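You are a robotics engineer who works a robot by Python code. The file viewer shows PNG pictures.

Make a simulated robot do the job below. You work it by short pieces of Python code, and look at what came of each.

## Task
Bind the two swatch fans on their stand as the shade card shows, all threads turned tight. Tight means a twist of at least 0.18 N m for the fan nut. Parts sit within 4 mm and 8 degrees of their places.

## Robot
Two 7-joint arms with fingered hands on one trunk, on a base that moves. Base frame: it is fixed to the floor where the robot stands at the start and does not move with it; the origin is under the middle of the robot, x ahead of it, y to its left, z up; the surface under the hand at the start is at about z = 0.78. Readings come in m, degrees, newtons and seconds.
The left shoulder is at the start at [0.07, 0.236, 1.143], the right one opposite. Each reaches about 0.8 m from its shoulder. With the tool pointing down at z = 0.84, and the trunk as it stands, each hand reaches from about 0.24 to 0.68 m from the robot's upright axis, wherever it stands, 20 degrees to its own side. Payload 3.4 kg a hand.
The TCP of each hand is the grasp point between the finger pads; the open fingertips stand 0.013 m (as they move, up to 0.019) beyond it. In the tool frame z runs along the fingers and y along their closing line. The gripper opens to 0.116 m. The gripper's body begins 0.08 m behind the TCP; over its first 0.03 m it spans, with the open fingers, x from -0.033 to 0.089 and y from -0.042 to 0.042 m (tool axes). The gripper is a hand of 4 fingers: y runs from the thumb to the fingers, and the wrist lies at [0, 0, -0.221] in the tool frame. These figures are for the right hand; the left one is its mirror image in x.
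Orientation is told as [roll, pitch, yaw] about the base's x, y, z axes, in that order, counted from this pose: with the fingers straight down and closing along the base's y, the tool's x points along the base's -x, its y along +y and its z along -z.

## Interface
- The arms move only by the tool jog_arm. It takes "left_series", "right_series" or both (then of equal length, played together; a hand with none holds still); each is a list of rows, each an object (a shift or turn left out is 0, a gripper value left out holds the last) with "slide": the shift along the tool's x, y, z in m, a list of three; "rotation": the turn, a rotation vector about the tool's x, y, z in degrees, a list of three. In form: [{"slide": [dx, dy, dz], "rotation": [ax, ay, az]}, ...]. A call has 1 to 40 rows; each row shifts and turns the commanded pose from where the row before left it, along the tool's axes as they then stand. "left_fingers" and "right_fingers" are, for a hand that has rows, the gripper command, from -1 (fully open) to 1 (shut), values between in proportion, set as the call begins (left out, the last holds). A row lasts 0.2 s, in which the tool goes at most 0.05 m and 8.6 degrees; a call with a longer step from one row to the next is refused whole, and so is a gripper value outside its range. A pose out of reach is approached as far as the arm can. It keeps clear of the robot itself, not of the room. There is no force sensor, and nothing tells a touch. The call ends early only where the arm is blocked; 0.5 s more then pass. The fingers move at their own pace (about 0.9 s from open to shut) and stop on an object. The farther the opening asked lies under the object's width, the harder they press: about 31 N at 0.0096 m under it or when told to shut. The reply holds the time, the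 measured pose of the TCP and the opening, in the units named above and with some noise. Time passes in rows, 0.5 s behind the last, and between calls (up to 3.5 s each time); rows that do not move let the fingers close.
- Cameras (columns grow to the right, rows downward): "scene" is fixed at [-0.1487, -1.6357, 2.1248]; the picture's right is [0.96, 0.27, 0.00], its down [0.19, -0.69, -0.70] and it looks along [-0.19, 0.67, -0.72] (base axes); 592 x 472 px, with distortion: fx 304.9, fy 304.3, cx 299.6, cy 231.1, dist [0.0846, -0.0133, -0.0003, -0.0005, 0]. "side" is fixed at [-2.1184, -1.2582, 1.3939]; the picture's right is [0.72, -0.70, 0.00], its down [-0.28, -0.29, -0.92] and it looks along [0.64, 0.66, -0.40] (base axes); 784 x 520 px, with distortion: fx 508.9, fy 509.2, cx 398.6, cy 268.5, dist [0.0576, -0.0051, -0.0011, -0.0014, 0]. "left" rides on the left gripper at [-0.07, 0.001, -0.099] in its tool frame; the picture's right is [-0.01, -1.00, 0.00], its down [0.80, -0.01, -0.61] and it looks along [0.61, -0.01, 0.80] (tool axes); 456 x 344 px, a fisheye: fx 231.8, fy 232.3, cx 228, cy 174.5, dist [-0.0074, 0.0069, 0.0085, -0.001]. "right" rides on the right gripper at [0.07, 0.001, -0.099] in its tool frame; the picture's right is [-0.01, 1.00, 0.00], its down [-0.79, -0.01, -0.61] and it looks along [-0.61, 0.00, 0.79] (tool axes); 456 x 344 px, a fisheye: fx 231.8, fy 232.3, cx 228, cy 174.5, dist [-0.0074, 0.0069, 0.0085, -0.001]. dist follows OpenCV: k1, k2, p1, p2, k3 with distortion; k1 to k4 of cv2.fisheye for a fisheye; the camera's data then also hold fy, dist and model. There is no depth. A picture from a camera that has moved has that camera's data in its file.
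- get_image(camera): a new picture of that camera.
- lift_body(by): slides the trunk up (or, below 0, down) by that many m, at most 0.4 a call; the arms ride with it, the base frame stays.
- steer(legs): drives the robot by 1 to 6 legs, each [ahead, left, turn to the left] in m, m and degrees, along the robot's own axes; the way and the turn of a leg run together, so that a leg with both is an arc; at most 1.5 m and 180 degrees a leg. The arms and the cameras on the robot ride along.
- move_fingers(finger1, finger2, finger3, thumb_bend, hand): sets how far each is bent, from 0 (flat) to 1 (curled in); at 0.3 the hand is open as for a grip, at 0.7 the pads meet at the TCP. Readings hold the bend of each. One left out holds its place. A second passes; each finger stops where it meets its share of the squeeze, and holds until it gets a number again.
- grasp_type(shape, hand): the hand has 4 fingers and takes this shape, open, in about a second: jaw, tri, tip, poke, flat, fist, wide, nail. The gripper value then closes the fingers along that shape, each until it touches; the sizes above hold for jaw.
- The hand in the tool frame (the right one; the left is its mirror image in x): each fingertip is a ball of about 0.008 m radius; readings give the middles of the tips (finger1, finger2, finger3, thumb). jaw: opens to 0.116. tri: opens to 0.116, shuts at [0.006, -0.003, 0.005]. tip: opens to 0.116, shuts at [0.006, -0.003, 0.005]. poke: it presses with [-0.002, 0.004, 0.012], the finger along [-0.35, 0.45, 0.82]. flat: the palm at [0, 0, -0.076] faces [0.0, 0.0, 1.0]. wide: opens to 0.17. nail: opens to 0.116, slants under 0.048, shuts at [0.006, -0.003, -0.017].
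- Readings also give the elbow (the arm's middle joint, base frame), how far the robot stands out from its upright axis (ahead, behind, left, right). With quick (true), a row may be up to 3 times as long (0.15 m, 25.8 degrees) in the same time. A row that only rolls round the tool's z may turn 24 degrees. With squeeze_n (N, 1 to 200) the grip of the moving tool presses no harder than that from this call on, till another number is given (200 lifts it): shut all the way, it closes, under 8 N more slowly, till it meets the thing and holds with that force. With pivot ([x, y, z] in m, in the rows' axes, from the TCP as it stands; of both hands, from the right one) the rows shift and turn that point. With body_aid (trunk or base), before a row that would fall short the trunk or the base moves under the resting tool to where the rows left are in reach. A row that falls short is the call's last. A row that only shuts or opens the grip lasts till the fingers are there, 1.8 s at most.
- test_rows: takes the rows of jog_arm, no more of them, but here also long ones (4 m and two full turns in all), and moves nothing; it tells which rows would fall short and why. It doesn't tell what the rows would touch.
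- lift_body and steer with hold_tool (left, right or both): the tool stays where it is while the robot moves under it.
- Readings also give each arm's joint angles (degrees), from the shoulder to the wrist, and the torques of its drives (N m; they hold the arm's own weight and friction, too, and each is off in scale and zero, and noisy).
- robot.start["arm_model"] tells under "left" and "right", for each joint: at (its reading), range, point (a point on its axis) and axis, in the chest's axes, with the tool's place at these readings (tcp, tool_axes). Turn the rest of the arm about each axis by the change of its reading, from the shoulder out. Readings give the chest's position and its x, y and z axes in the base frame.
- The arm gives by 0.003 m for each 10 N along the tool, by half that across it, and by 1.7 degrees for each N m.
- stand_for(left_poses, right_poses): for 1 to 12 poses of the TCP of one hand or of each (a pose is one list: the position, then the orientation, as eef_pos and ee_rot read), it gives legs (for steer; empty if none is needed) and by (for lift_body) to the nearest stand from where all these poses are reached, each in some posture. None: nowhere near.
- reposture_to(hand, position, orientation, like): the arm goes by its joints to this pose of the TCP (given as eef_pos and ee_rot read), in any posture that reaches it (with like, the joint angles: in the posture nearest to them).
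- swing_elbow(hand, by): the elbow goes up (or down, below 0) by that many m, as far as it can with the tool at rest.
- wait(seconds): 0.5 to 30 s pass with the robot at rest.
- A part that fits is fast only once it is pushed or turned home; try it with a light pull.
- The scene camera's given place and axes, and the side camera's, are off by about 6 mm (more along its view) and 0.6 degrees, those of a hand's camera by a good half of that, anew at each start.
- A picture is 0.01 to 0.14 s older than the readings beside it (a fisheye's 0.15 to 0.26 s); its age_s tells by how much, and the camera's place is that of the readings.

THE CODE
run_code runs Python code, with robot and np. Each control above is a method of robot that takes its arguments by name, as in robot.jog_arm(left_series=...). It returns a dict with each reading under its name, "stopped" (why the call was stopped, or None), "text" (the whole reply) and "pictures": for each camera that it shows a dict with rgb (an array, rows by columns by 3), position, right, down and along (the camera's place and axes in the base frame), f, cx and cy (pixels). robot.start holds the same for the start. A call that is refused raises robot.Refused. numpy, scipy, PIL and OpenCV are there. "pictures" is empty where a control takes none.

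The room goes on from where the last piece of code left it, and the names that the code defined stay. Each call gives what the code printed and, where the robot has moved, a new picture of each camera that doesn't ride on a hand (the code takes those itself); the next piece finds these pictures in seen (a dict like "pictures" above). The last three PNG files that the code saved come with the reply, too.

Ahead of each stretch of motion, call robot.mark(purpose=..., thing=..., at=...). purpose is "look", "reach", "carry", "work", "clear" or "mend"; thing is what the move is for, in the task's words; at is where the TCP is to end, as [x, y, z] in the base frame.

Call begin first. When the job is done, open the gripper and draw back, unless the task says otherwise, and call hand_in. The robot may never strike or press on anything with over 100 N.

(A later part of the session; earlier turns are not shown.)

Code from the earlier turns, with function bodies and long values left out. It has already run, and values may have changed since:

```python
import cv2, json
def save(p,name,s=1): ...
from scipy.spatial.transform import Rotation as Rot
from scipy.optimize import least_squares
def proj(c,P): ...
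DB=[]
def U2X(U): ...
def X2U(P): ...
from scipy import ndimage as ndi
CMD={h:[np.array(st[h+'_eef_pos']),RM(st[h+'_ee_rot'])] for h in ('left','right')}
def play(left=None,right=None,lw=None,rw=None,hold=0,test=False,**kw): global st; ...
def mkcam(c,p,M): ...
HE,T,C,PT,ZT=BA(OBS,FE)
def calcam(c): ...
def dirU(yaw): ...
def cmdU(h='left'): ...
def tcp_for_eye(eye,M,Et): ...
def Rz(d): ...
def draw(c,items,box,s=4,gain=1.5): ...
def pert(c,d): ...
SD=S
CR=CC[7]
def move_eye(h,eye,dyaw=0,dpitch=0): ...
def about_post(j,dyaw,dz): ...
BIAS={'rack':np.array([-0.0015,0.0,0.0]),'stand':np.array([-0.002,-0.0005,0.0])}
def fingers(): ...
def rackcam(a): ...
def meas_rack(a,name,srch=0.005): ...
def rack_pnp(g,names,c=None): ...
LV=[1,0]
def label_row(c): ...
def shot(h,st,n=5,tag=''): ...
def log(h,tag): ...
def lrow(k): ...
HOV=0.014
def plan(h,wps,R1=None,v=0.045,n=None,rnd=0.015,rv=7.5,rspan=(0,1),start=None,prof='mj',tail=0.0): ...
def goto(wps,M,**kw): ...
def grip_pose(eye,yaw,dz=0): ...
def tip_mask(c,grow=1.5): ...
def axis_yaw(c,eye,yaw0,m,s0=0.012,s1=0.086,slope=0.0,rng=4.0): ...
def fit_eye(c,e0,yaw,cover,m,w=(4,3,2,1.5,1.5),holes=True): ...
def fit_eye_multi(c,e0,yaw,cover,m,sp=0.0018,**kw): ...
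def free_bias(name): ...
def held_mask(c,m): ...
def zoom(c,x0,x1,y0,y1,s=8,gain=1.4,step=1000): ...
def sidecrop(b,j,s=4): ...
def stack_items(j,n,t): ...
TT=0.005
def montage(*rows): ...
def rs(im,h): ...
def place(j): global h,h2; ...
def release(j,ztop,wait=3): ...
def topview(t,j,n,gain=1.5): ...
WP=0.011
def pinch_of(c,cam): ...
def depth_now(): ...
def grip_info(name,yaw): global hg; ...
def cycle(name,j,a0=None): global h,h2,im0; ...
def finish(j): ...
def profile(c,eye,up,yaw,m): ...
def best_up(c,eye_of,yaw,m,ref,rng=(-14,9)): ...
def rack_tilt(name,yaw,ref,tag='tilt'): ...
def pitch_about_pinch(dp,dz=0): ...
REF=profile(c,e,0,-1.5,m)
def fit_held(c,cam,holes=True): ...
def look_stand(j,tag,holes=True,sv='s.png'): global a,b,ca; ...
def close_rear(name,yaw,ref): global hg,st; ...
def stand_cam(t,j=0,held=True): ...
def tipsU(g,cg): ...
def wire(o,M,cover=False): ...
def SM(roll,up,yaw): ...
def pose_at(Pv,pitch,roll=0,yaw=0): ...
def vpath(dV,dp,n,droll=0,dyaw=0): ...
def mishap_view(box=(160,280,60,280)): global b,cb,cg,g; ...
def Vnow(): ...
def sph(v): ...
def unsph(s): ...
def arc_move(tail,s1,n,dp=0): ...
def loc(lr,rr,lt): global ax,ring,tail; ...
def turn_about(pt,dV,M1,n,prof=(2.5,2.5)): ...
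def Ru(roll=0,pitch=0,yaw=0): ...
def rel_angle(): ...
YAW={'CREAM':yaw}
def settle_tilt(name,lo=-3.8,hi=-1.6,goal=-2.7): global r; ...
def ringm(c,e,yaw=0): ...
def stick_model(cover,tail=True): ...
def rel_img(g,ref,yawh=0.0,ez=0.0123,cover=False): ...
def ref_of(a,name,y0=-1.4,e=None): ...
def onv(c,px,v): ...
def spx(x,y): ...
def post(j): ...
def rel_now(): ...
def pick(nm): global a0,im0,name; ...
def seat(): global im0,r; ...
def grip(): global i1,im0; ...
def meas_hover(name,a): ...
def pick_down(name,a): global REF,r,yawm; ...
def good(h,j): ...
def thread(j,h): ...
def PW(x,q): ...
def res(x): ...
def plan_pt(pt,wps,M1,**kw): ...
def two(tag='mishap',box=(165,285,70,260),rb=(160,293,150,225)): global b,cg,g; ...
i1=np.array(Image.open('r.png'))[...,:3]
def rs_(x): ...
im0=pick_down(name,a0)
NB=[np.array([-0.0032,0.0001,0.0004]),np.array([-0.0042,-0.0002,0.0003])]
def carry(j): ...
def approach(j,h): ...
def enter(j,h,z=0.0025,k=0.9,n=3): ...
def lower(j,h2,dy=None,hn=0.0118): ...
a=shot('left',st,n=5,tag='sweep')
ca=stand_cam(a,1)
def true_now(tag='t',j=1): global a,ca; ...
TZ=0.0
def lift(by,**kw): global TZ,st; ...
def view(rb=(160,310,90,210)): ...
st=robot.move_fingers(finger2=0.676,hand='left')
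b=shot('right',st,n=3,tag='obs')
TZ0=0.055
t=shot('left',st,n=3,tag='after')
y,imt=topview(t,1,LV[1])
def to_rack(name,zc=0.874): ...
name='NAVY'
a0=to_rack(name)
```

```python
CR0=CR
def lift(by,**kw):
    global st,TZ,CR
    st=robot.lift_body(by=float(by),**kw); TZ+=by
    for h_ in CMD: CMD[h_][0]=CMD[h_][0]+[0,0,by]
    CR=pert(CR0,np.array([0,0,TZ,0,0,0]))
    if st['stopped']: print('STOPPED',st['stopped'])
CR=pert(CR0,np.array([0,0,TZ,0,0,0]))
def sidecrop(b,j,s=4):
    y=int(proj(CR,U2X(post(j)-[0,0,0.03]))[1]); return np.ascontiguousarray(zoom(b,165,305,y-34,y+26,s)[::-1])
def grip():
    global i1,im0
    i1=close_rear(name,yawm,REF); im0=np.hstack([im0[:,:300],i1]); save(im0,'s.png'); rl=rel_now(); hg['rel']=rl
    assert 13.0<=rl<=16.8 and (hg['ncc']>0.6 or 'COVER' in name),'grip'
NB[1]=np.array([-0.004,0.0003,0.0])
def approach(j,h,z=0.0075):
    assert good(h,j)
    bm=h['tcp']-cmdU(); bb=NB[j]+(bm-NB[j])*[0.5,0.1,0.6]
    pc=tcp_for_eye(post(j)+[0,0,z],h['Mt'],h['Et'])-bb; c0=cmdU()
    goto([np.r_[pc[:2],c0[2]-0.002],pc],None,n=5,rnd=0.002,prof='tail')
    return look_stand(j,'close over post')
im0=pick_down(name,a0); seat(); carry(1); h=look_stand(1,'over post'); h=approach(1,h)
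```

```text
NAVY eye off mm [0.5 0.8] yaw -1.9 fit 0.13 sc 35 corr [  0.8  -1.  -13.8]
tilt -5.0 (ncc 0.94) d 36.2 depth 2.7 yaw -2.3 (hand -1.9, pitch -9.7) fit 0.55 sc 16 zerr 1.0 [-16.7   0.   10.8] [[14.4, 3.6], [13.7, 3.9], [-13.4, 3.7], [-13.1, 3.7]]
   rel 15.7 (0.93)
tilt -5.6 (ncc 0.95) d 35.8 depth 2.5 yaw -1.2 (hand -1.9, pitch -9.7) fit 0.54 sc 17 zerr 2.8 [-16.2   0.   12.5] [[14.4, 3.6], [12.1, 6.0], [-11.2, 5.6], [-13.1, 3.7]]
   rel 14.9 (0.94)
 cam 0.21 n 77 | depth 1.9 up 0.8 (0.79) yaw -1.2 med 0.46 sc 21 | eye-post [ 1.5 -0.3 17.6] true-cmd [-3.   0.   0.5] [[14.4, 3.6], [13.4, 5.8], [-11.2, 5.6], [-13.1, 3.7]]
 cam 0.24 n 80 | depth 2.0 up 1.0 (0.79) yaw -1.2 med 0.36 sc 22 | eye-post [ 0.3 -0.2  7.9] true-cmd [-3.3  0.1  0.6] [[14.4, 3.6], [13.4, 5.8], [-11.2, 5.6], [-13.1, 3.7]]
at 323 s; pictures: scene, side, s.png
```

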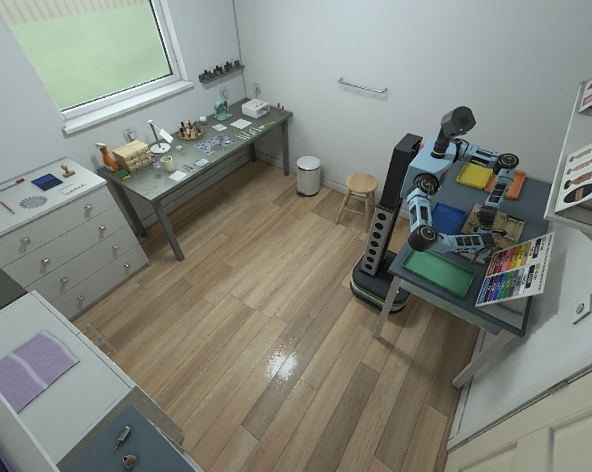

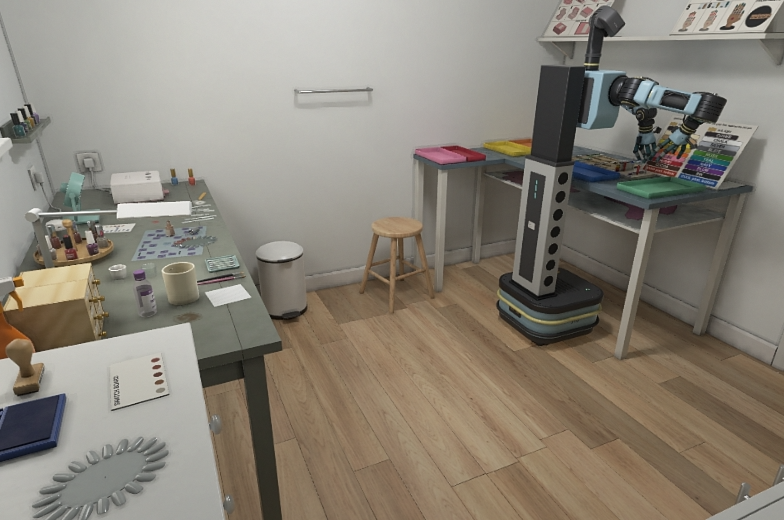

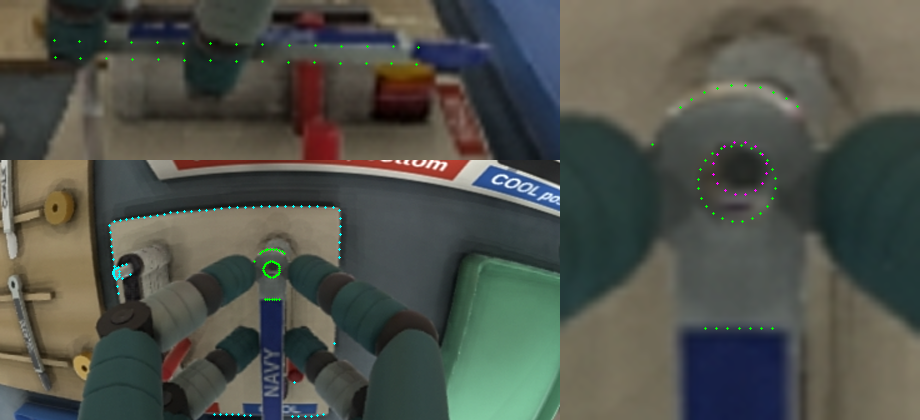

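```python
lift(-0.0065); h1=look_stand(1,'entering',holes=False); print((h1['Et']-h['Et'])*1e3)
```

```text
cam 0.21 n 83 | depth 1.0 up 2.4 (0.59) yaw -1.4 med 0.37 sc 11 | eye-post [-0.1 -0.4  0. ] true-cmd [-2.9  0.5 -0.7] [[14.4, 3.6], [13.4, 5.8], [-11.2, 5.6], [-13.1, 3.7]]
[ 0.6337 -0.645  -0.1745]
at 324 s; pictures: scene, side, s.png
```

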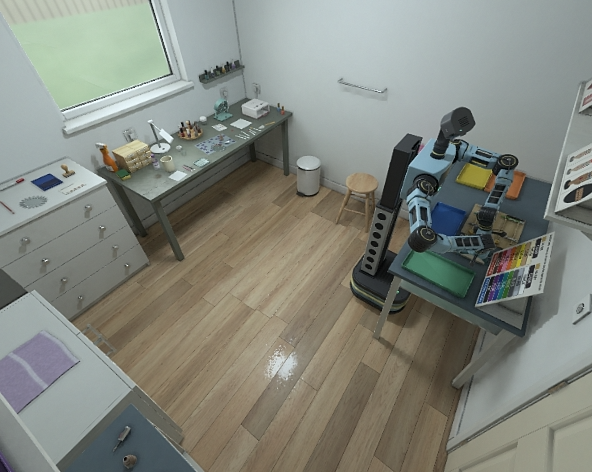

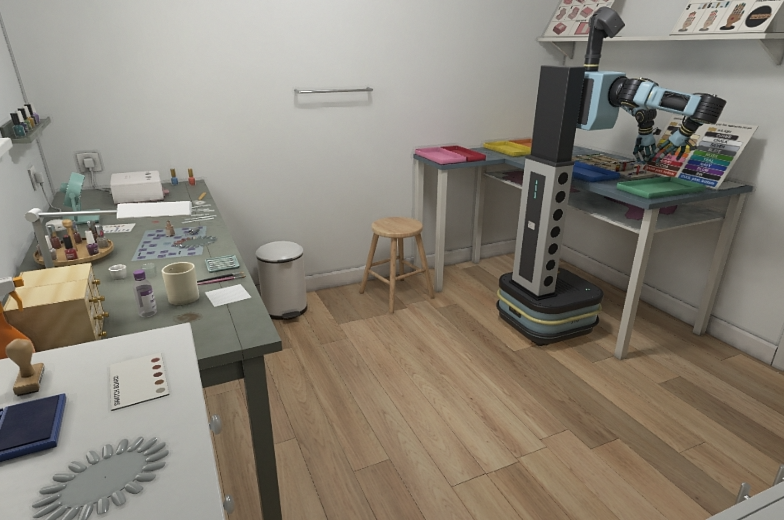

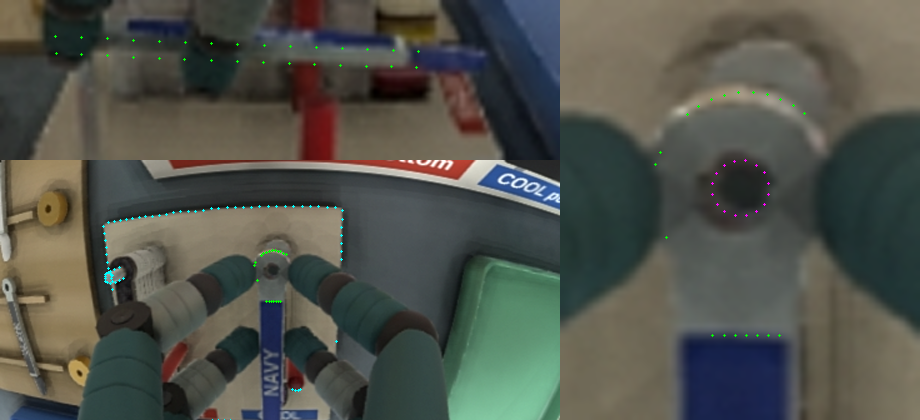

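```python
lift(-0.009); h2=look_stand(1,'threaded',holes=False); print((h2['Et']-h['Et'])*1e3)
```

```text
cam 0.20 n 89 | depth 1.3 up 1.8 (0.52) yaw -1.7 med 0.41 sc 12 | eye-post [ 0.  -0.8 -8.8] true-cmd [-2.7  0.5 -0.5] [[14.8, 5.3], [13.4, 5.8], [-11.2, 5.6], [-13.1, 3.7]]
[ 0.7856 -1.0492 -0.2152]
at 325 s; pictures: scene, side, s.png
```

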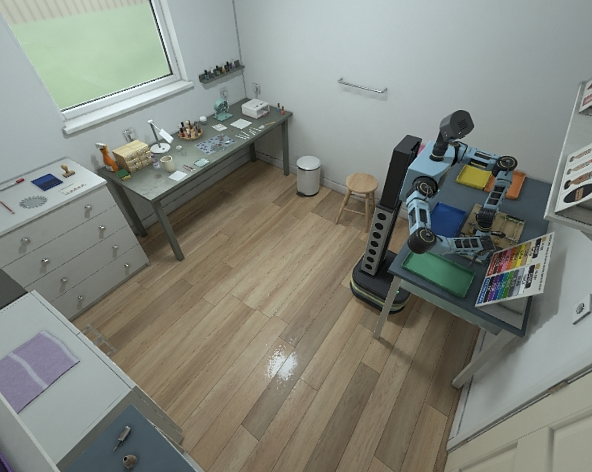

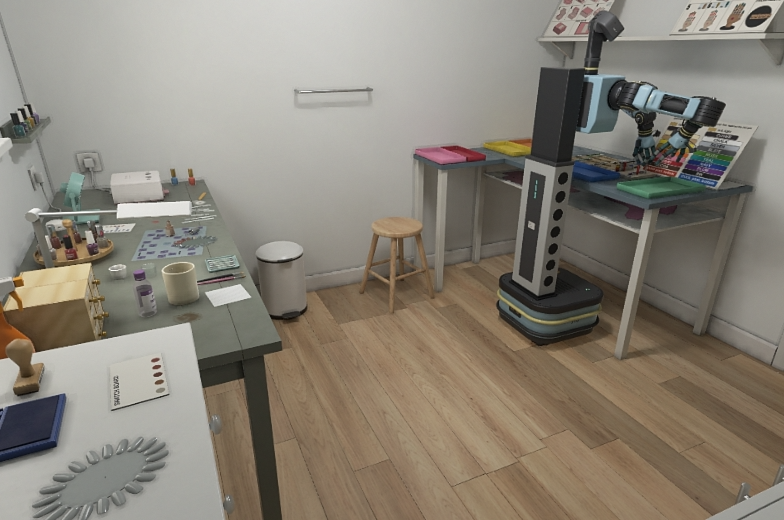

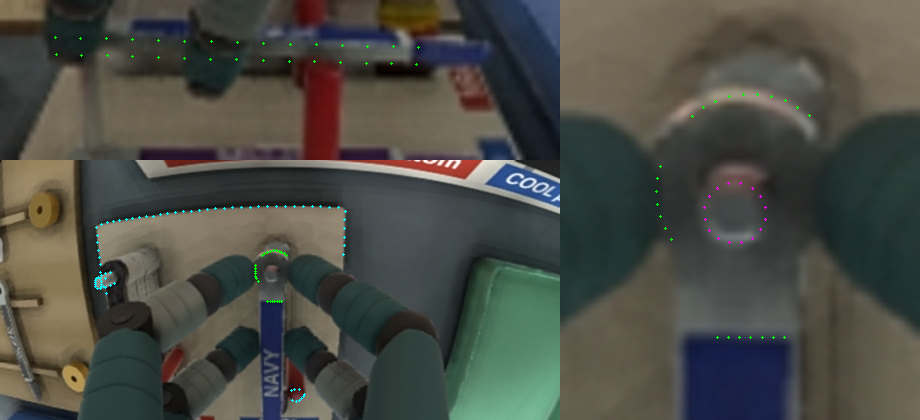

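```python
def finish(j,h2,yaw0):
    global b
    pn,pt,Mt=pinch_of(a,ca)
    dz=h2['eye'][2]-(SD['z']+TT*(LV[j]+1)+0.0008); dz=min(dz,pn[2]-(SD['z']+0.012))
    dy=float(np.clip(SD['yaw']+0.4-yaw0,-3,3)); dy=dy if abs(dy)>1.3 else 0
    lift(-(dz-(0.0015 if dy else 0)))
    if dy: pc,Mc=about_post(j,dy,-0.0015); goto([pc],Mc,n=2,prof='ss')
    b=shot('right',st,n=3,tag='obs'); i1=sidecrop(b,j)
    robot.mark(purpose='clear',thing=hg['name'].rstrip('12')+' swatch',at=list(map(float,CMD['left'][0]+[0,0,TZ0-TZ])))
    play([],lw=0.018,hold=0); lift(TZ0-TZ); LV[j]+=1
    b=shot('right',st,n=3,tag='obs'); t=shot('left',st,n=3,tag='after')
    y,im=topview(t,j,LV[j],2.2 if 'COVER' in hg['name'] else 1.5); print('   dz %.1f dy %.1f: lies at %.1f deg'%(dz*1e3,dy,y),LV)
    out=np.hstack([rs(h2['img'][:,560:],240),i1,rs(im,240),sidecrop(b,j)]); save(out,'s.png'); return out
out=finish(1,h2,-1.4)
```

```text
dz 34.3 dy 2.3: lies at -1.6 deg [9, 3]
at 329 s; pictures: scene, side, s.png
```

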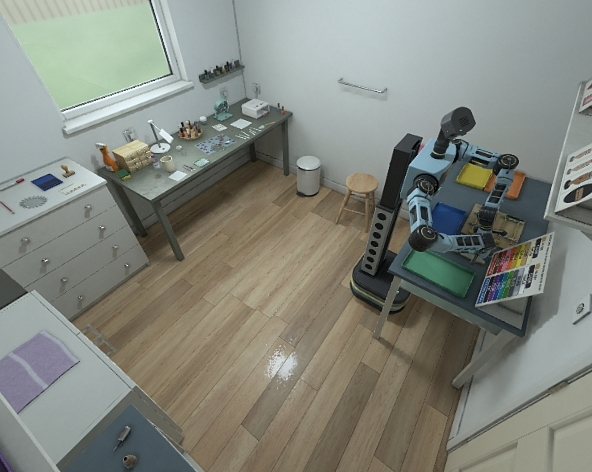

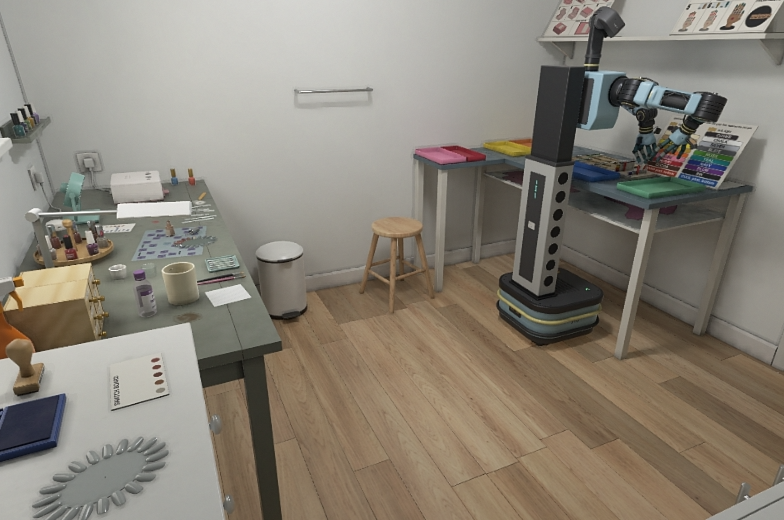

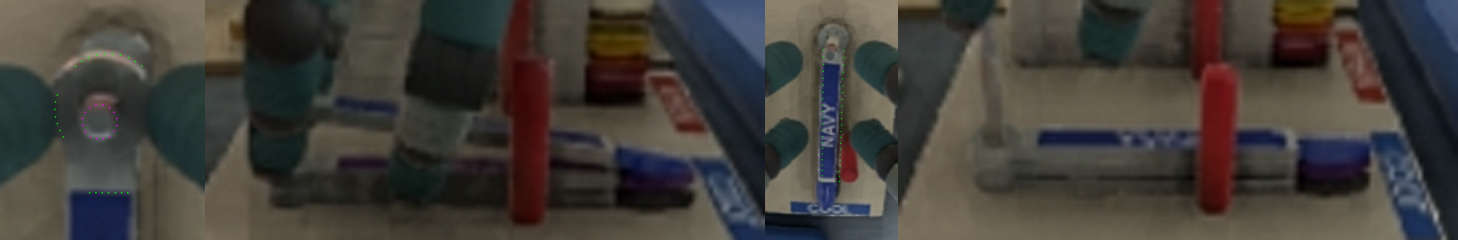

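```python
NBT=np.array([-0.0030,0.0006,-0.0003]); NB[1]=NBT.copy(); YT=0.2
def approach(j,h,z=0.0078):
    assert good(h,j)
    bm=h['tcp']-cmdU(); bb=NBT+(bm-NBT)*[0.25,0.0,0.5]
    pc=tcp_for_eye(post(j)+[0,0,z],h['Mt'],h['Et'])-bb; c0=cmdU()
    goto([np.r_[pc[:2],c0[2]-0.002],pc],None,n=5,rnd=0.002,prof='tail')
    return look_stand(j,'close over post')
def fetch(nm):
    global name,a0,im0
    name=nm; a0=to_rack(name); im0=pick_down(name,a0); seat()
PT['TEAL']=PT['TEAL']+[0,-0.002,0]
name='TEAL'; a0=to_rack(name); save(meas_hover(name,a0),'s.png')
```

```text
TEAL eye off mm [1.7 1.5] yaw 0.7 fit 0.14 sc 31
at 334 s; pictures: scene, side, s.png
```

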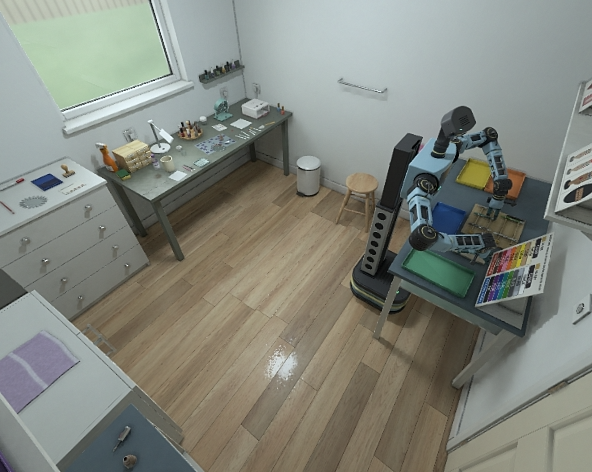

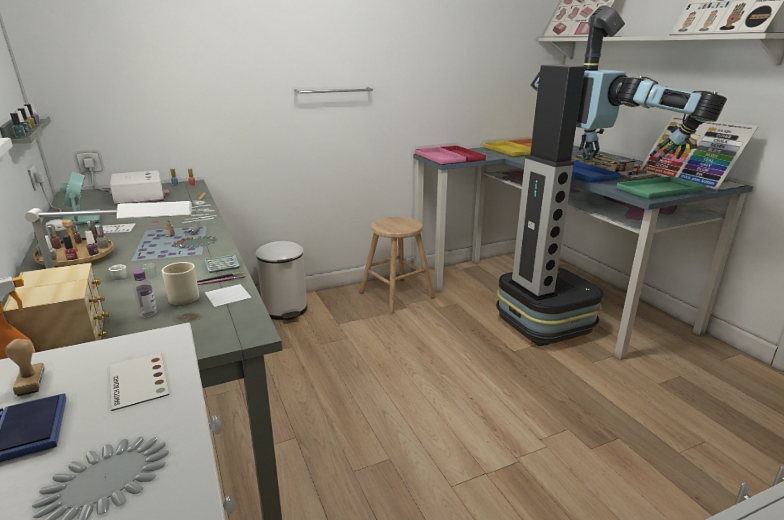

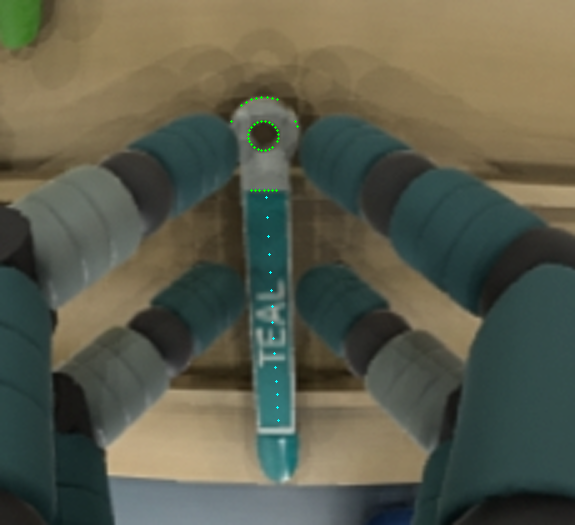

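```python
im0=pick_down(name,a0); seat(); carry(1); h=look_stand(1,'over post'); h=approach(1,h)
print('expected after settling',((h['eye']-post(1)+NBT-(h['tcp']-cmdU()))*1e3).round(1))
```

```text
TEAL eye off mm [1.7 1.5] yaw 0.7 fit 0.14 sc 31 corr [ -1.1   1.1 -14.3]
tilt -4.8 (ncc 0.84) d 35.9 depth 2.3 yaw -1.0 (hand 0.6, pitch -9.9) fit 0.52 sc 19 zerr 2.1 [-16.3  -0.9  11.2] [[14.4, 5.4], [14.5, 4.0], [-12.4, 4.0], [-13.9, 4.2]]
   rel 15.1 (0.82)
tilt -4.6 (ncc 0.95) d 36.0 depth 1.7 yaw 0.5 (hand 0.6, pitch -9.8) fit 0.39 sc 25 zerr 3.1 [-16.3  -0.6  12.2] [[14.4, 5.4], [11.7, 5.0], [-11.5, 4.8], [-13.9, 4.2]]
   rel 14.4 (0.95)
 cam 0.27 n 77 | depth 2.0 up -0.8 (0.81) yaw -1.4 med 0.58 sc 18 | eye-post [ 1.2 -1.6 17.4] true-cmd [-2.3 -1.2 -0. ] [[14.4, 5.4], [12.9, 5.0], [-11.2, 4.6], [-13.9, 4.2]]
Traceback (most recent call last):
  File "code152", line 1, in <module>
    im0=pick_down(name,a0); seat(); carry(1); h=look_stand(1,'over post'); h=approach(1,h)
                                                                             ~~~~~~~~^^^^^
  File "code151", line 3, in approach
    assert good(h,j)
           ~~~~^^^^^
AssertionError
at 341 s; pictures: scene, side, s.png
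```

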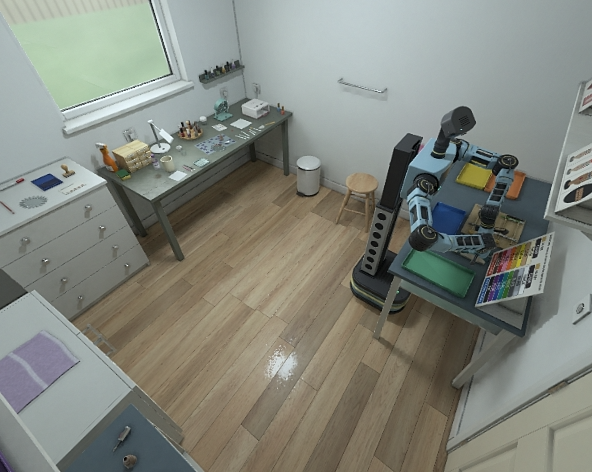

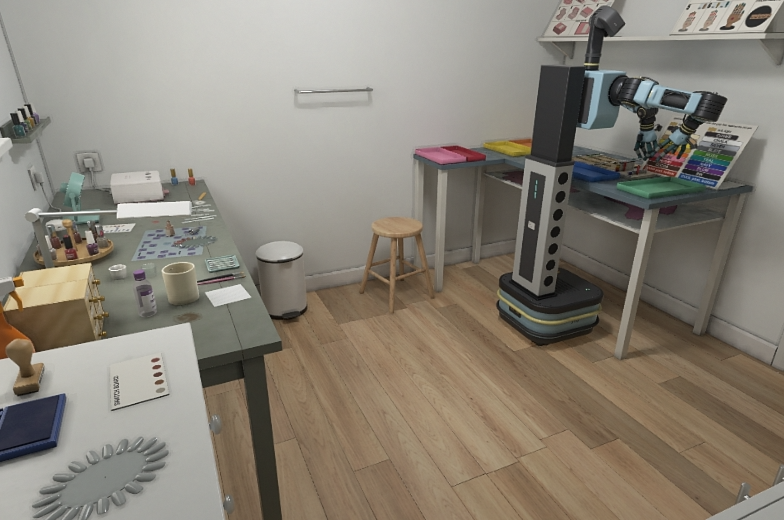

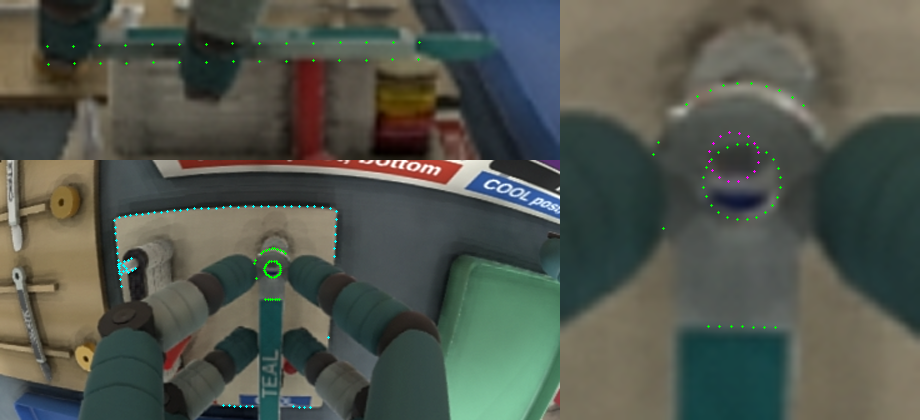

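```python
def label_axis(c,e,yaw,up,m,hw=0.0047,show=False):
    "centre line of the label in the stick's top face: lateral offset at the eye and yaw"
    M=Rot.from_euler('xyz',[0,-up,yaw],degrees=True).as_matrix(); s=np.arange(0.0150,0.062,0.0005); t=np.arange(-0.009,0.00901,0.0001)
    P=np.stack(np.broadcast_arrays(-s[:,None],t[None],0.0),-1)@M.T+e
    uv=proj(c,U2X(P)).astype(np.float32); im=cv2.remap(c['rgb'].astype(np.float32),uv[...,0],uv[...,1],cv2.INTER_CUBIC)
    G=ndi.gaussian_filter1d(ndi.gaussian_filter1d(im,1.5,axis=0),2,axis=1,order=1); ii=np.arange(len(s)); best=(-1e9,)
    w=np.where((s>0.029)&(s<0.043),0.3,1.0)
    for o in np.arange(-0.0014,0.00141,0.00005):
        for dy in np.arange(-2.5,2.51,0.1):
            cc=o-s*np.radians(dy); sc=0
            for k in np.arange(0.0041,0.0051,0.0003):
                l=np.stack([ndi.map_coordinates(G[...,q],[ii,(cc+k+0.009)/0.0001],order=1) for q in range(3)],-1); r_=np.stack([ndi.map_coordinates(G[...,q],[ii,(cc-k+0.009)/0.0001],order=1) for q in range(3)],-1)
                sc+=-((l*r_).sum(1)*w).sum()
            if sc>best[0]: best=(sc,o,dy)
    return best[1],yaw+best[2],best[0],im
import time; t0=time.time(); ims=[]
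for g_ in [x for x in DB if x['hand']=='left' and x['tag'] in ('hover NAVY','hover TEAL')]:
    nm=g_['tag'][6:]; c=calcam(g_); m=tip_mask(g_); e,rm,sc,pts=fit_eye_multi(c,PT[nm].copy(),-1,False,m); y=axis_yaw(c,e,-1,m); o,y2,s_,im=label_axis(c,e,y,0,m); print(nm,'rack',rm,'off %.2f yaw %.1f %.1f'%(o*1e3,y,y2),s_); ims.append(im)
o,y2,s_,im=label_axis(ca,h['eye'],h['yaw'],h['up'],None); print('held off %.2f yaw %.1f %.1f'%(o*1e3,h['yaw'],y2),s_,time.time()-t0); ims.append(im)
save(cv2.resize(np.clip(np.hstack(ims)*1.7,0,255).astype(np.uint8),None,fx=1.5,fy=3),'s.png')
```

```text
NAVY rack 0.11894516320234963 off 0.05 yaw -1.9 -1.3 2642.008328662813
TEAL rack 0.12824250720134775 off 0.55 yaw 0.7 1.8 1832.0963890537619
held off 0.50 yaw -1.4 -0.7 4346.959583895654 5.748188495635986
at 341 s; pictures: s.png
```

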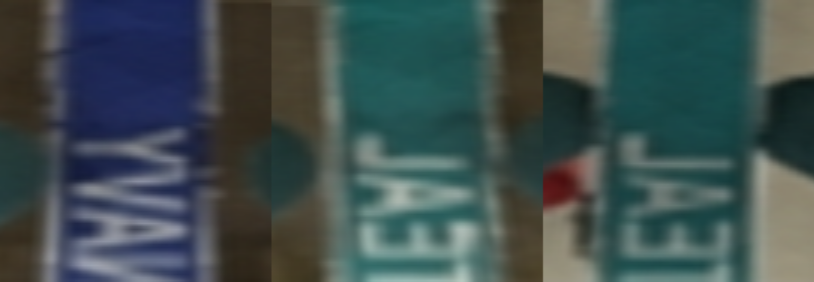

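```python
def shift_in_hand(g1,g2,box=(207,233,140,166)):
    x0,x1,y0,y1=box; f=lambda c:ndi.gaussian_filter(np.log(c['rgb'].astype(float)+20),(0.6,0.6,0)); A=f(g1); B=f(g2)
    yy,xx=np.mgrid[y0:y1,x0+5:x1-4].astype(float)
    def gr(I,dx,dy):
        v=np.stack([ndi.map_coordinates(I[...,k],[yy+dy,xx+dx],order=3) for k in range(3)],-1); return np.concatenate([np.diff(v,axis=0).ravel(),np.diff(v,axis=1).ravel()])
    ga=gr(A,0,0); ga/=np.linalg.norm(ga)
    def r_(x): gb=gr(B,*x); return gb/np.linalg.norm(gb)-ga
    so=least_squares(r_,[0,0]); return so.x,1-so.cost
gg_=[x for x in DB if x['tag']=='grip TEAL'][-1]
print(shift_in_hand(gg_,a),'Et rack',hg['Et']*1e3,'Et now',h['Et']*1e3)
k=mkcam(a,HE['left'][0],HE['left'][1]); print(proj(k,hg['Et']),proj(k,h['Et']))
save(np.hstack([draw(gg_,[([proj(k,hg['Et'])],(0,255,0))],(195,243,105,170),9,1.8),draw(a,[([proj(k,h['Et'])],(0,255,0))],(195,243,105,170),9,1.8)]),'s.png')
```

```text
(array([-1.1727, -0.171 ]), np.float64(0.8268905697340865)) Et rack [-16.3103  -0.6199  12.3   ] Et now [-16.8007  -0.4303  12.4254]
[218.238 127.868] [217.8713 126.9174]
at 341 s; pictures: s.png
```

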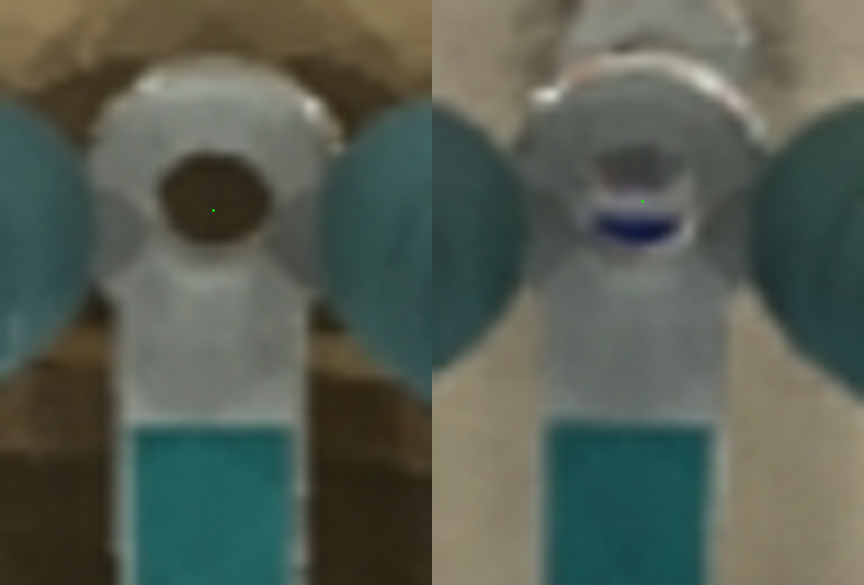

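```python
def good(h,j): return h['med']<0.65 and (h['ncc']>0.6 or 'COVER' in hg['name']) and h['cmed']<0.5 and h['sc']>15 and abs(h['up'])<6 and np.linalg.norm((h['eye']-post(j))[:2])<0.005
def blend(h):
    "steadier eye position: along the stick, average with the clear fit at the rack"
    if abs(h['Et'][0]-hg['Et'][0])<0.0008: h['Et']=h['Et'].copy(); h['Et'][0]=(h['Et'][0]+hg['Et'][0])/2
    h['eye']=h['tcp']+X2U(h['Mt']@h['Et']); return h
def expect(h,j=1):
    x=h['eye']-post(j)+NBT-(h['tcp']-cmdU()); print('   now',((h['eye']-post(j))*1e3).round(1),'expected after settling',(x*1e3).round(1)); return x
h=blend(approach(1,blend(h))); x=expect(h)
```

```text
cam 0.23 n 80 | depth 1.8 up -0.6 (0.77) yaw -1.5 med 0.41 sc 17 | eye-post [ 0.1 -1.   8.7] true-cmd [-2.7 -0.2  0.7] [[14.4, 5.4], [12.9, 5.0], [-11.2, 4.6], [-13.9, 4.2]]
   now [-0.  -1.   8.7] expected after settling [-0.3 -0.2  7.7]
at 342 s; pictures: scene, side, s.png
```

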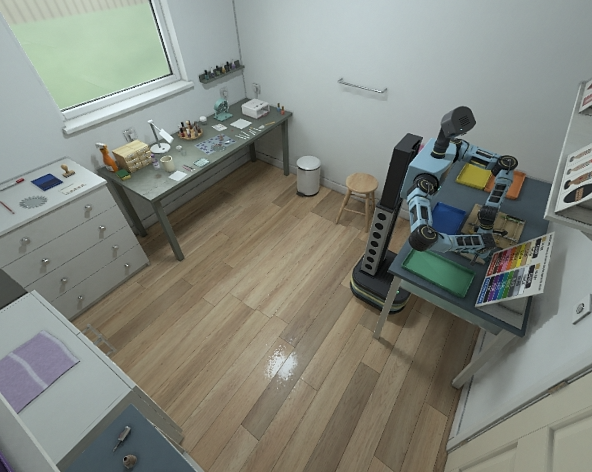

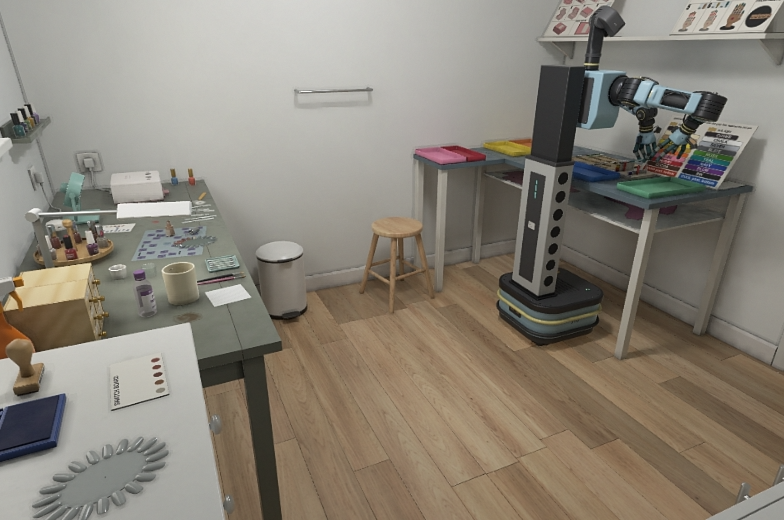

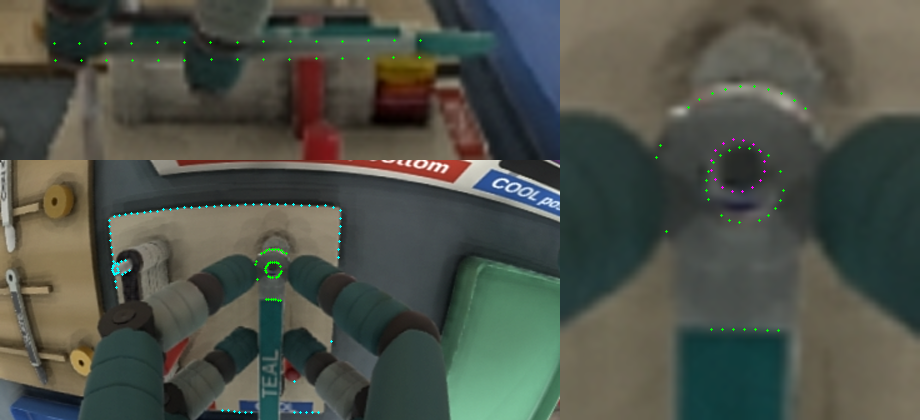

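```python
a1=a; lift(-0.0065); h1=look_stand(1,'entering',holes=False); print(shift_in_hand(a1,a))
```

```text
cam 0.27 n 79 | depth 2.0 up -0.8 (0.84) yaw -0.6 med 0.25 sc 11 | eye-post [0.5 0.1 0.5] true-cmd [-2.6  0.5 -1. ] [[14.4, 5.4], [12.9, 5.0], [-11.2, 4.6], [-13.9, 4.2]]
(array([-0.1335, -0.0307]), np.float64(0.9589211819322223))
at 343 s; pictures: scene, side, s.png
```

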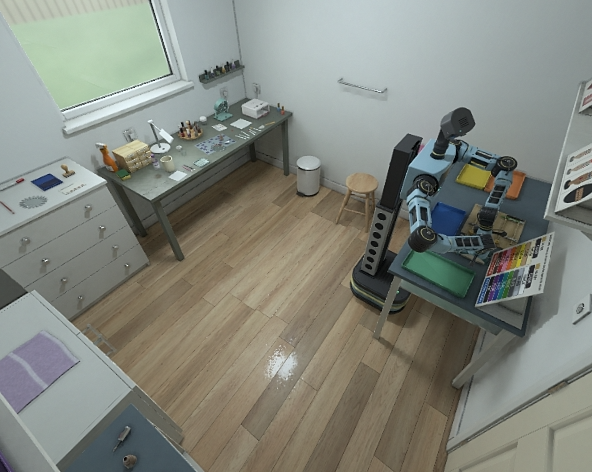

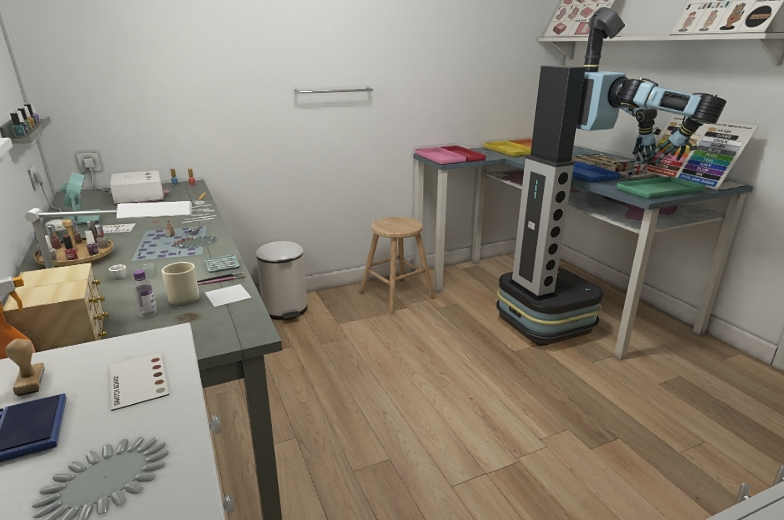

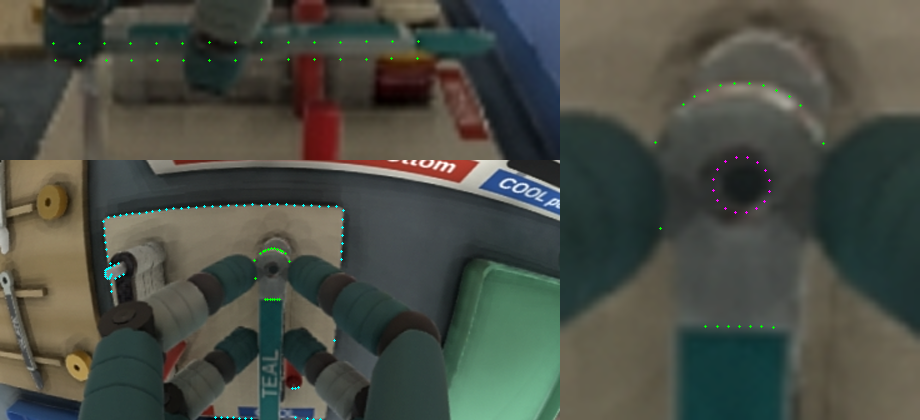

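```python
def finish(j,h2,yaw0):
    global b
    pn,pt,Mt=pinch_of(a,ca); ez=h2['eye'][2]+(NBT[2]-(h2['tcp']-cmdU())[2])*0.4
    dz=ez-(SD['z']+TT*(LV[j]+1)+0.0008); dz=min(dz,pn[2]-(SD['z']+0.012))
    dy=float(np.clip(SD['yaw']+0.4-yaw0,-3,3)); dy=dy if abs(dy)>1.3 else 0
    lift(-(dz-(0.0015 if dy else 0)))
    g=shot('left',st,n=3,tag='bottom'); sh=shift_in_hand(a,g,(207,233,150,172)); print('   shift',sh)
    if dy: pc,Mc=about_post(j,dy,-0.0015); goto([pc],Mc,n=2,prof='ss')
    b=shot('right',st,n=3,tag='obs'); i1=sidecrop(b,j)
    robot.mark(purpose='clear',thing=hg['name'].rstrip('12')+' swatch',at=list(map(float,CMD['left'][0]+[0,0,TZ0-TZ])))
    play([],lw=0.018,hold=0); lift(TZ0-TZ); LV[j]+=1
    b=shot('right',st,n=3,tag='obs'); t=shot('left',st,n=3,tag='after'); gain=2.2 if 'COVER' in hg['name'] else 1.5
    y,im=topview(t,j,LV[j],gain); print('   dz %.1f dy %.1f: lies at %.1f deg'%(dz*1e3,dy,y),LV)
    out=np.hstack([rs(zoom(g,185,255,95,200,3,gain),240),i1,rs(im,240),sidecrop(b,j)]); save(out,'s.png'); return out
out=finish(1,h1,-1.0)
```

```text
shift (array([-0.4335,  1.2387]), np.float64(0.7927615732848448))
   dz 38.9 dy 1.9: lies at -0.5 deg [9, 4]
at 347 s; pictures: scene, side, s.png
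```

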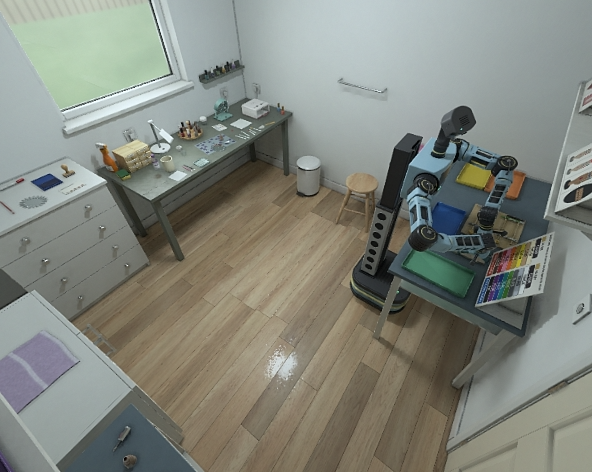

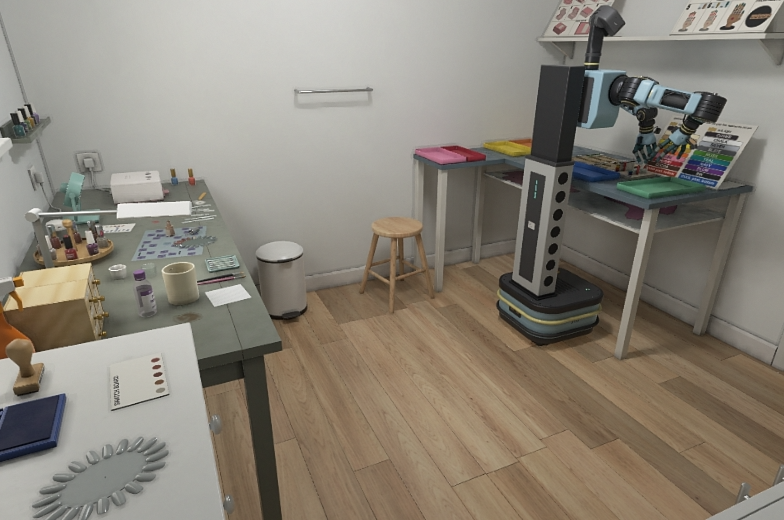

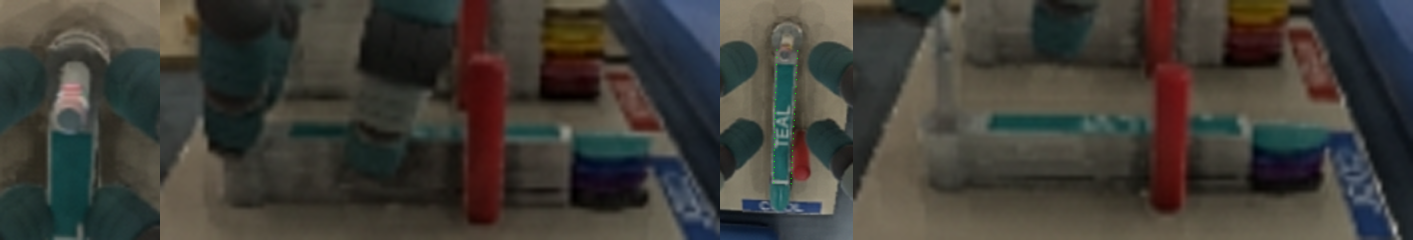

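```python
def approach(j,h,z=0.0078):
    assert good(h,j)
    dy=float(np.clip(SD['yaw']-0.1-h['yaw'],-3,3)); dy=dy if (dy<-0.9 or dy>1.6) else 0
    bm=h['tcp']-cmdU(); bb=NBT+(bm-NBT)*[0.25,0.0,0.5]
    pc=tcp_for_eye(post(j)+[0,-0.00015,z],Rz(dy)@h['Mt'],h['Et'])-bb; c0=cmdU()
    goto([np.r_[pc[:2],c0[2]-0.002],pc],Rz(dy)@CMD['left'][1],n=5,rnd=0.002,rspan=(0,0.4),prof='tail')
    return look_stand(j,'close over post')
def place(j=1):
    global h,h1
    carry(j); h=blend(look_stand(j,'over post')); hA=h; h=blend(approach(j,h)); x=expect(h,j); now=h['eye']-post(j)
    assert good(h,j) and np.linalg.norm(x[:2])<0.00075 and np.linalg.norm(now[:2])<0.0014 and h['yaw']<1.8,'aim'
    return insert(j)
def insert(j=1):
    global h1
    a1=a; lift(-(h['eye'][2]-post(j)[2]-0.002)); h1=look_stand(j,'entering',holes=False); sh,q=shift_in_hand(a1,a); print('   shift',sh.round(2),round(q,2))
    assert abs(sh[1])<0.8 and abs(sh[0])<1.0 and q>0.75,'entry'
    return finish(j,h1,(h['yaw']+h1['yaw'])/2)
fetch('MOSS'); out=place(); save(np.hstack([rs(im0,240),out]),'s.png')
```

```text
MOSS eye off mm [0.9 5.4] yaw -0.1 fit 0.14 sc 31 Traceback (most recent call last):
  File "code158", line 18, in <module>
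    fetch('MOSS'); out=place(); save(np.hstack([rs(im0,240),out]),'s.png')
    ~~~~~^^^^^^^^
  File "code151", line 10, in fetch
    name=nm; a0=to_rack(name); im0=pick_down(name,a0); seat()
                                   ~~~~~~~~~^^^^^^^^^
  File "code115", line 7, in pick_down
    if not(rm<0.33 and sc>25 and np.linalg.norm((e-PT[name])[:2])<0.0045 and abs(yaw-y0)<2.5): save(i0,'s.png'); raise RuntimeError('check the picture')
                                                                                                                 ^^^^^^^^^^^^^^^^^^^^^^^^^^^^^^^^^^^^^^^
RuntimeError: check the picture
at 352 s; pictures: scene, side, s.png
```

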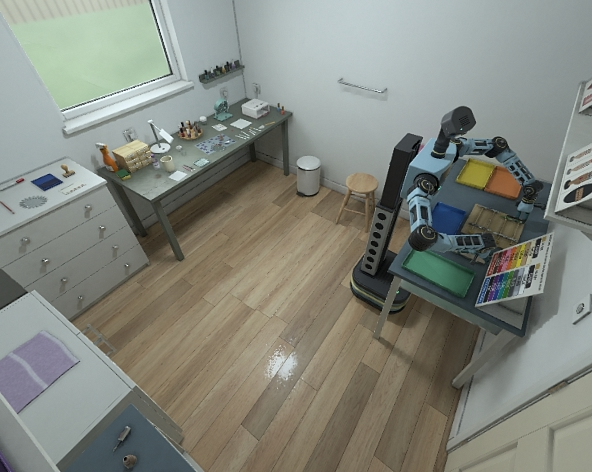

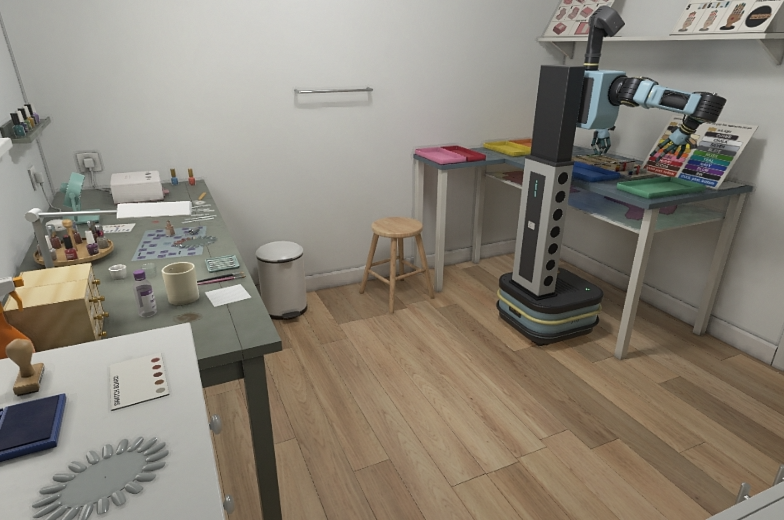

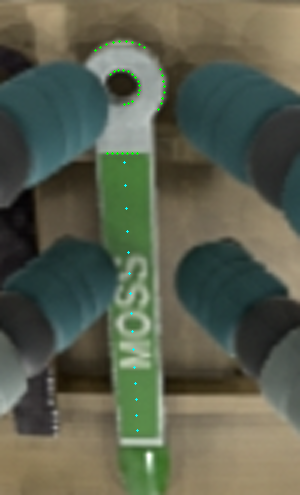

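```python
c,tp=rackcam(a0); m=tip_mask(a0); e,rm,sc,pts=fit_eye_multi(c,PT['MOSS']+[0.001,0.0054,0],0,False,m); yaw=axis_yaw(c,e,0,m); print(e,yaw)
p,M=grip_pose(e,yaw); pc=cmdU()+(p-tp); M1=Rz(yaw+1.4)@CMD['left'][1]
piv=e-0.08*dirU(yaw); yaw2=yaw-6.3; e2=piv+0.08*dirU(yaw2); p2,M2=grip_pose(e2,yaw2); pc2=cmdU()+(p2-tp)
pl=plan('left',[pc+[0,-0.0005,0.0135],pc+[0,-0.0005,0.0072],pc+[0,-0.0075,0.0072]],M1,n=8,rnd=0.002,rspan=(0,0.3),prof='ss')
pl+=plan('left',[pc2+[0,0,0.0125]],Rz(yaw2-yaw)@M1,n=3,start=pl[-1],prof='ss')
play(pl); PT['MOSS']=e2; YAW['MOSS']=yaw2; a0=shot('left',st,tag='hover MOSS'); save(meas_hover('MOSS',a0),'s.png')
```

```text
[0.7126 0.3028 0.798 ] -0.19999999999999662
MOSS eye off mm [0.2 0.2] yaw -4.8 fit 0.23 sc 29
at 355 s; pictures: scene, side, s.png
```

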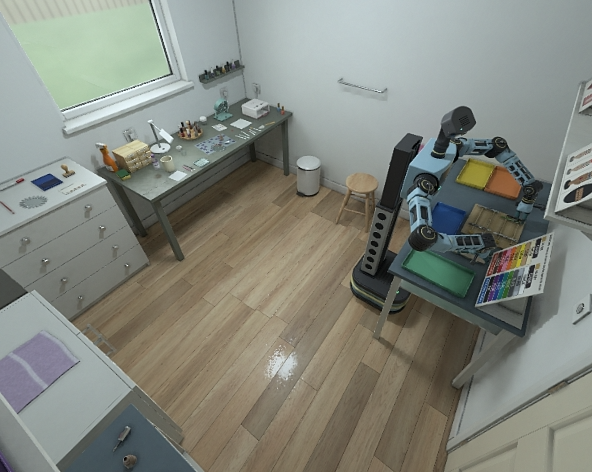

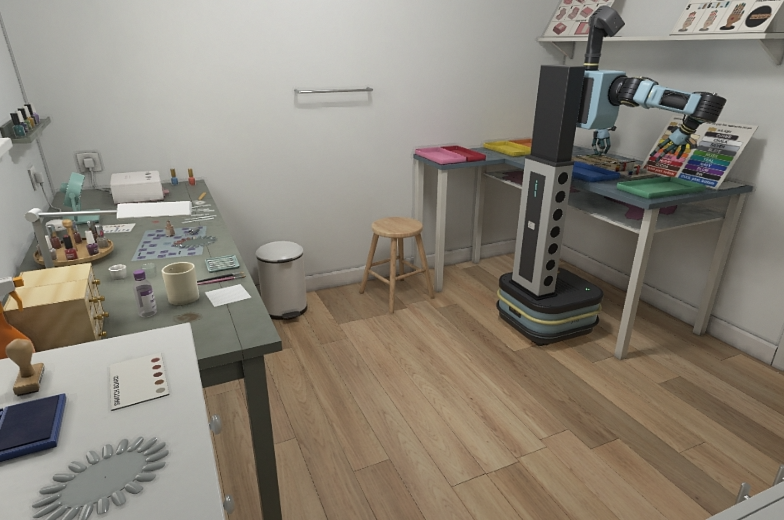

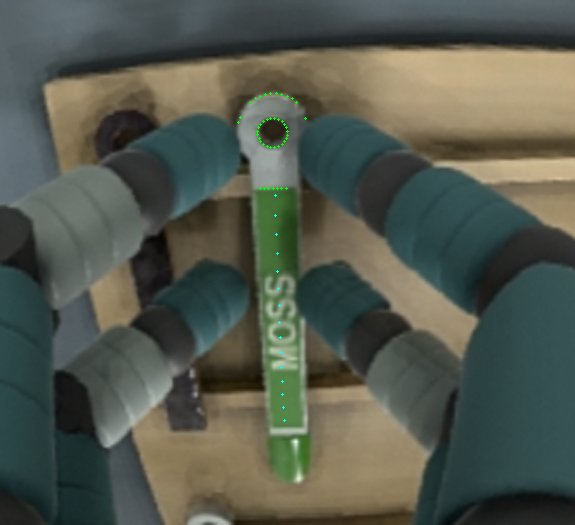

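```python
name='MOSS'; im0=pick_down(name,a0); seat(); out=place(); save(np.hstack([rs(im0,240),out]),'s.png')
```

```text
MOSS eye off mm [0.2 0.2] yaw -4.8 fit 0.23 sc 29 corr [ -0.2  -1.  -13. ]
tilt -6.8 (ncc 0.85) d 36.5 depth 3.6 yaw -4.9 (hand -4.6, pitch -9.7) fit 0.30 sc 21 zerr 1.6 [-17.   -0.2  11.4] [[12.6, 4.4], [12.5, 4.8], [-14.6, 3.8], [-13.4, 4.8]]
   rel 17.1 (0.91)
tilt -8.2 (ncc 0.79) d 36.7 depth 4.8 yaw -4.7 (hand -4.7, pitch -9.7) fit 0.52 sc 18 zerr 1.2 [-17.4  -0.2  11.4] [[12.6, 4.4], [10.4, 4.6], [-14.5, 4.5], [-13.4, 4.8]]
   rel 18.5 (0.60)
Traceback (most recent call last):
  File "code160", line 1, in <module>
    name='MOSS'; im0=pick_down(name,a0); seat(); out=place(); save(np.hstack([rs(im0,240),out]),'s.png')
                                         ~~~~^^
  File "code113", line 18, in seat
    grip()
    ~~~~^^
  File "code147", line 14, in grip
    assert 13.0<=rl<=16.8 and (hg['ncc']>0.6 or 'COVER' in name),'grip'
           ^^^^^^^^^^^^^^^^^^^^^^^^^^^^^^^^^^^^^^^^^^^^^^^^^^^^^
AssertionError: grip
at 358 s; pictures: scene, side, s.png
```

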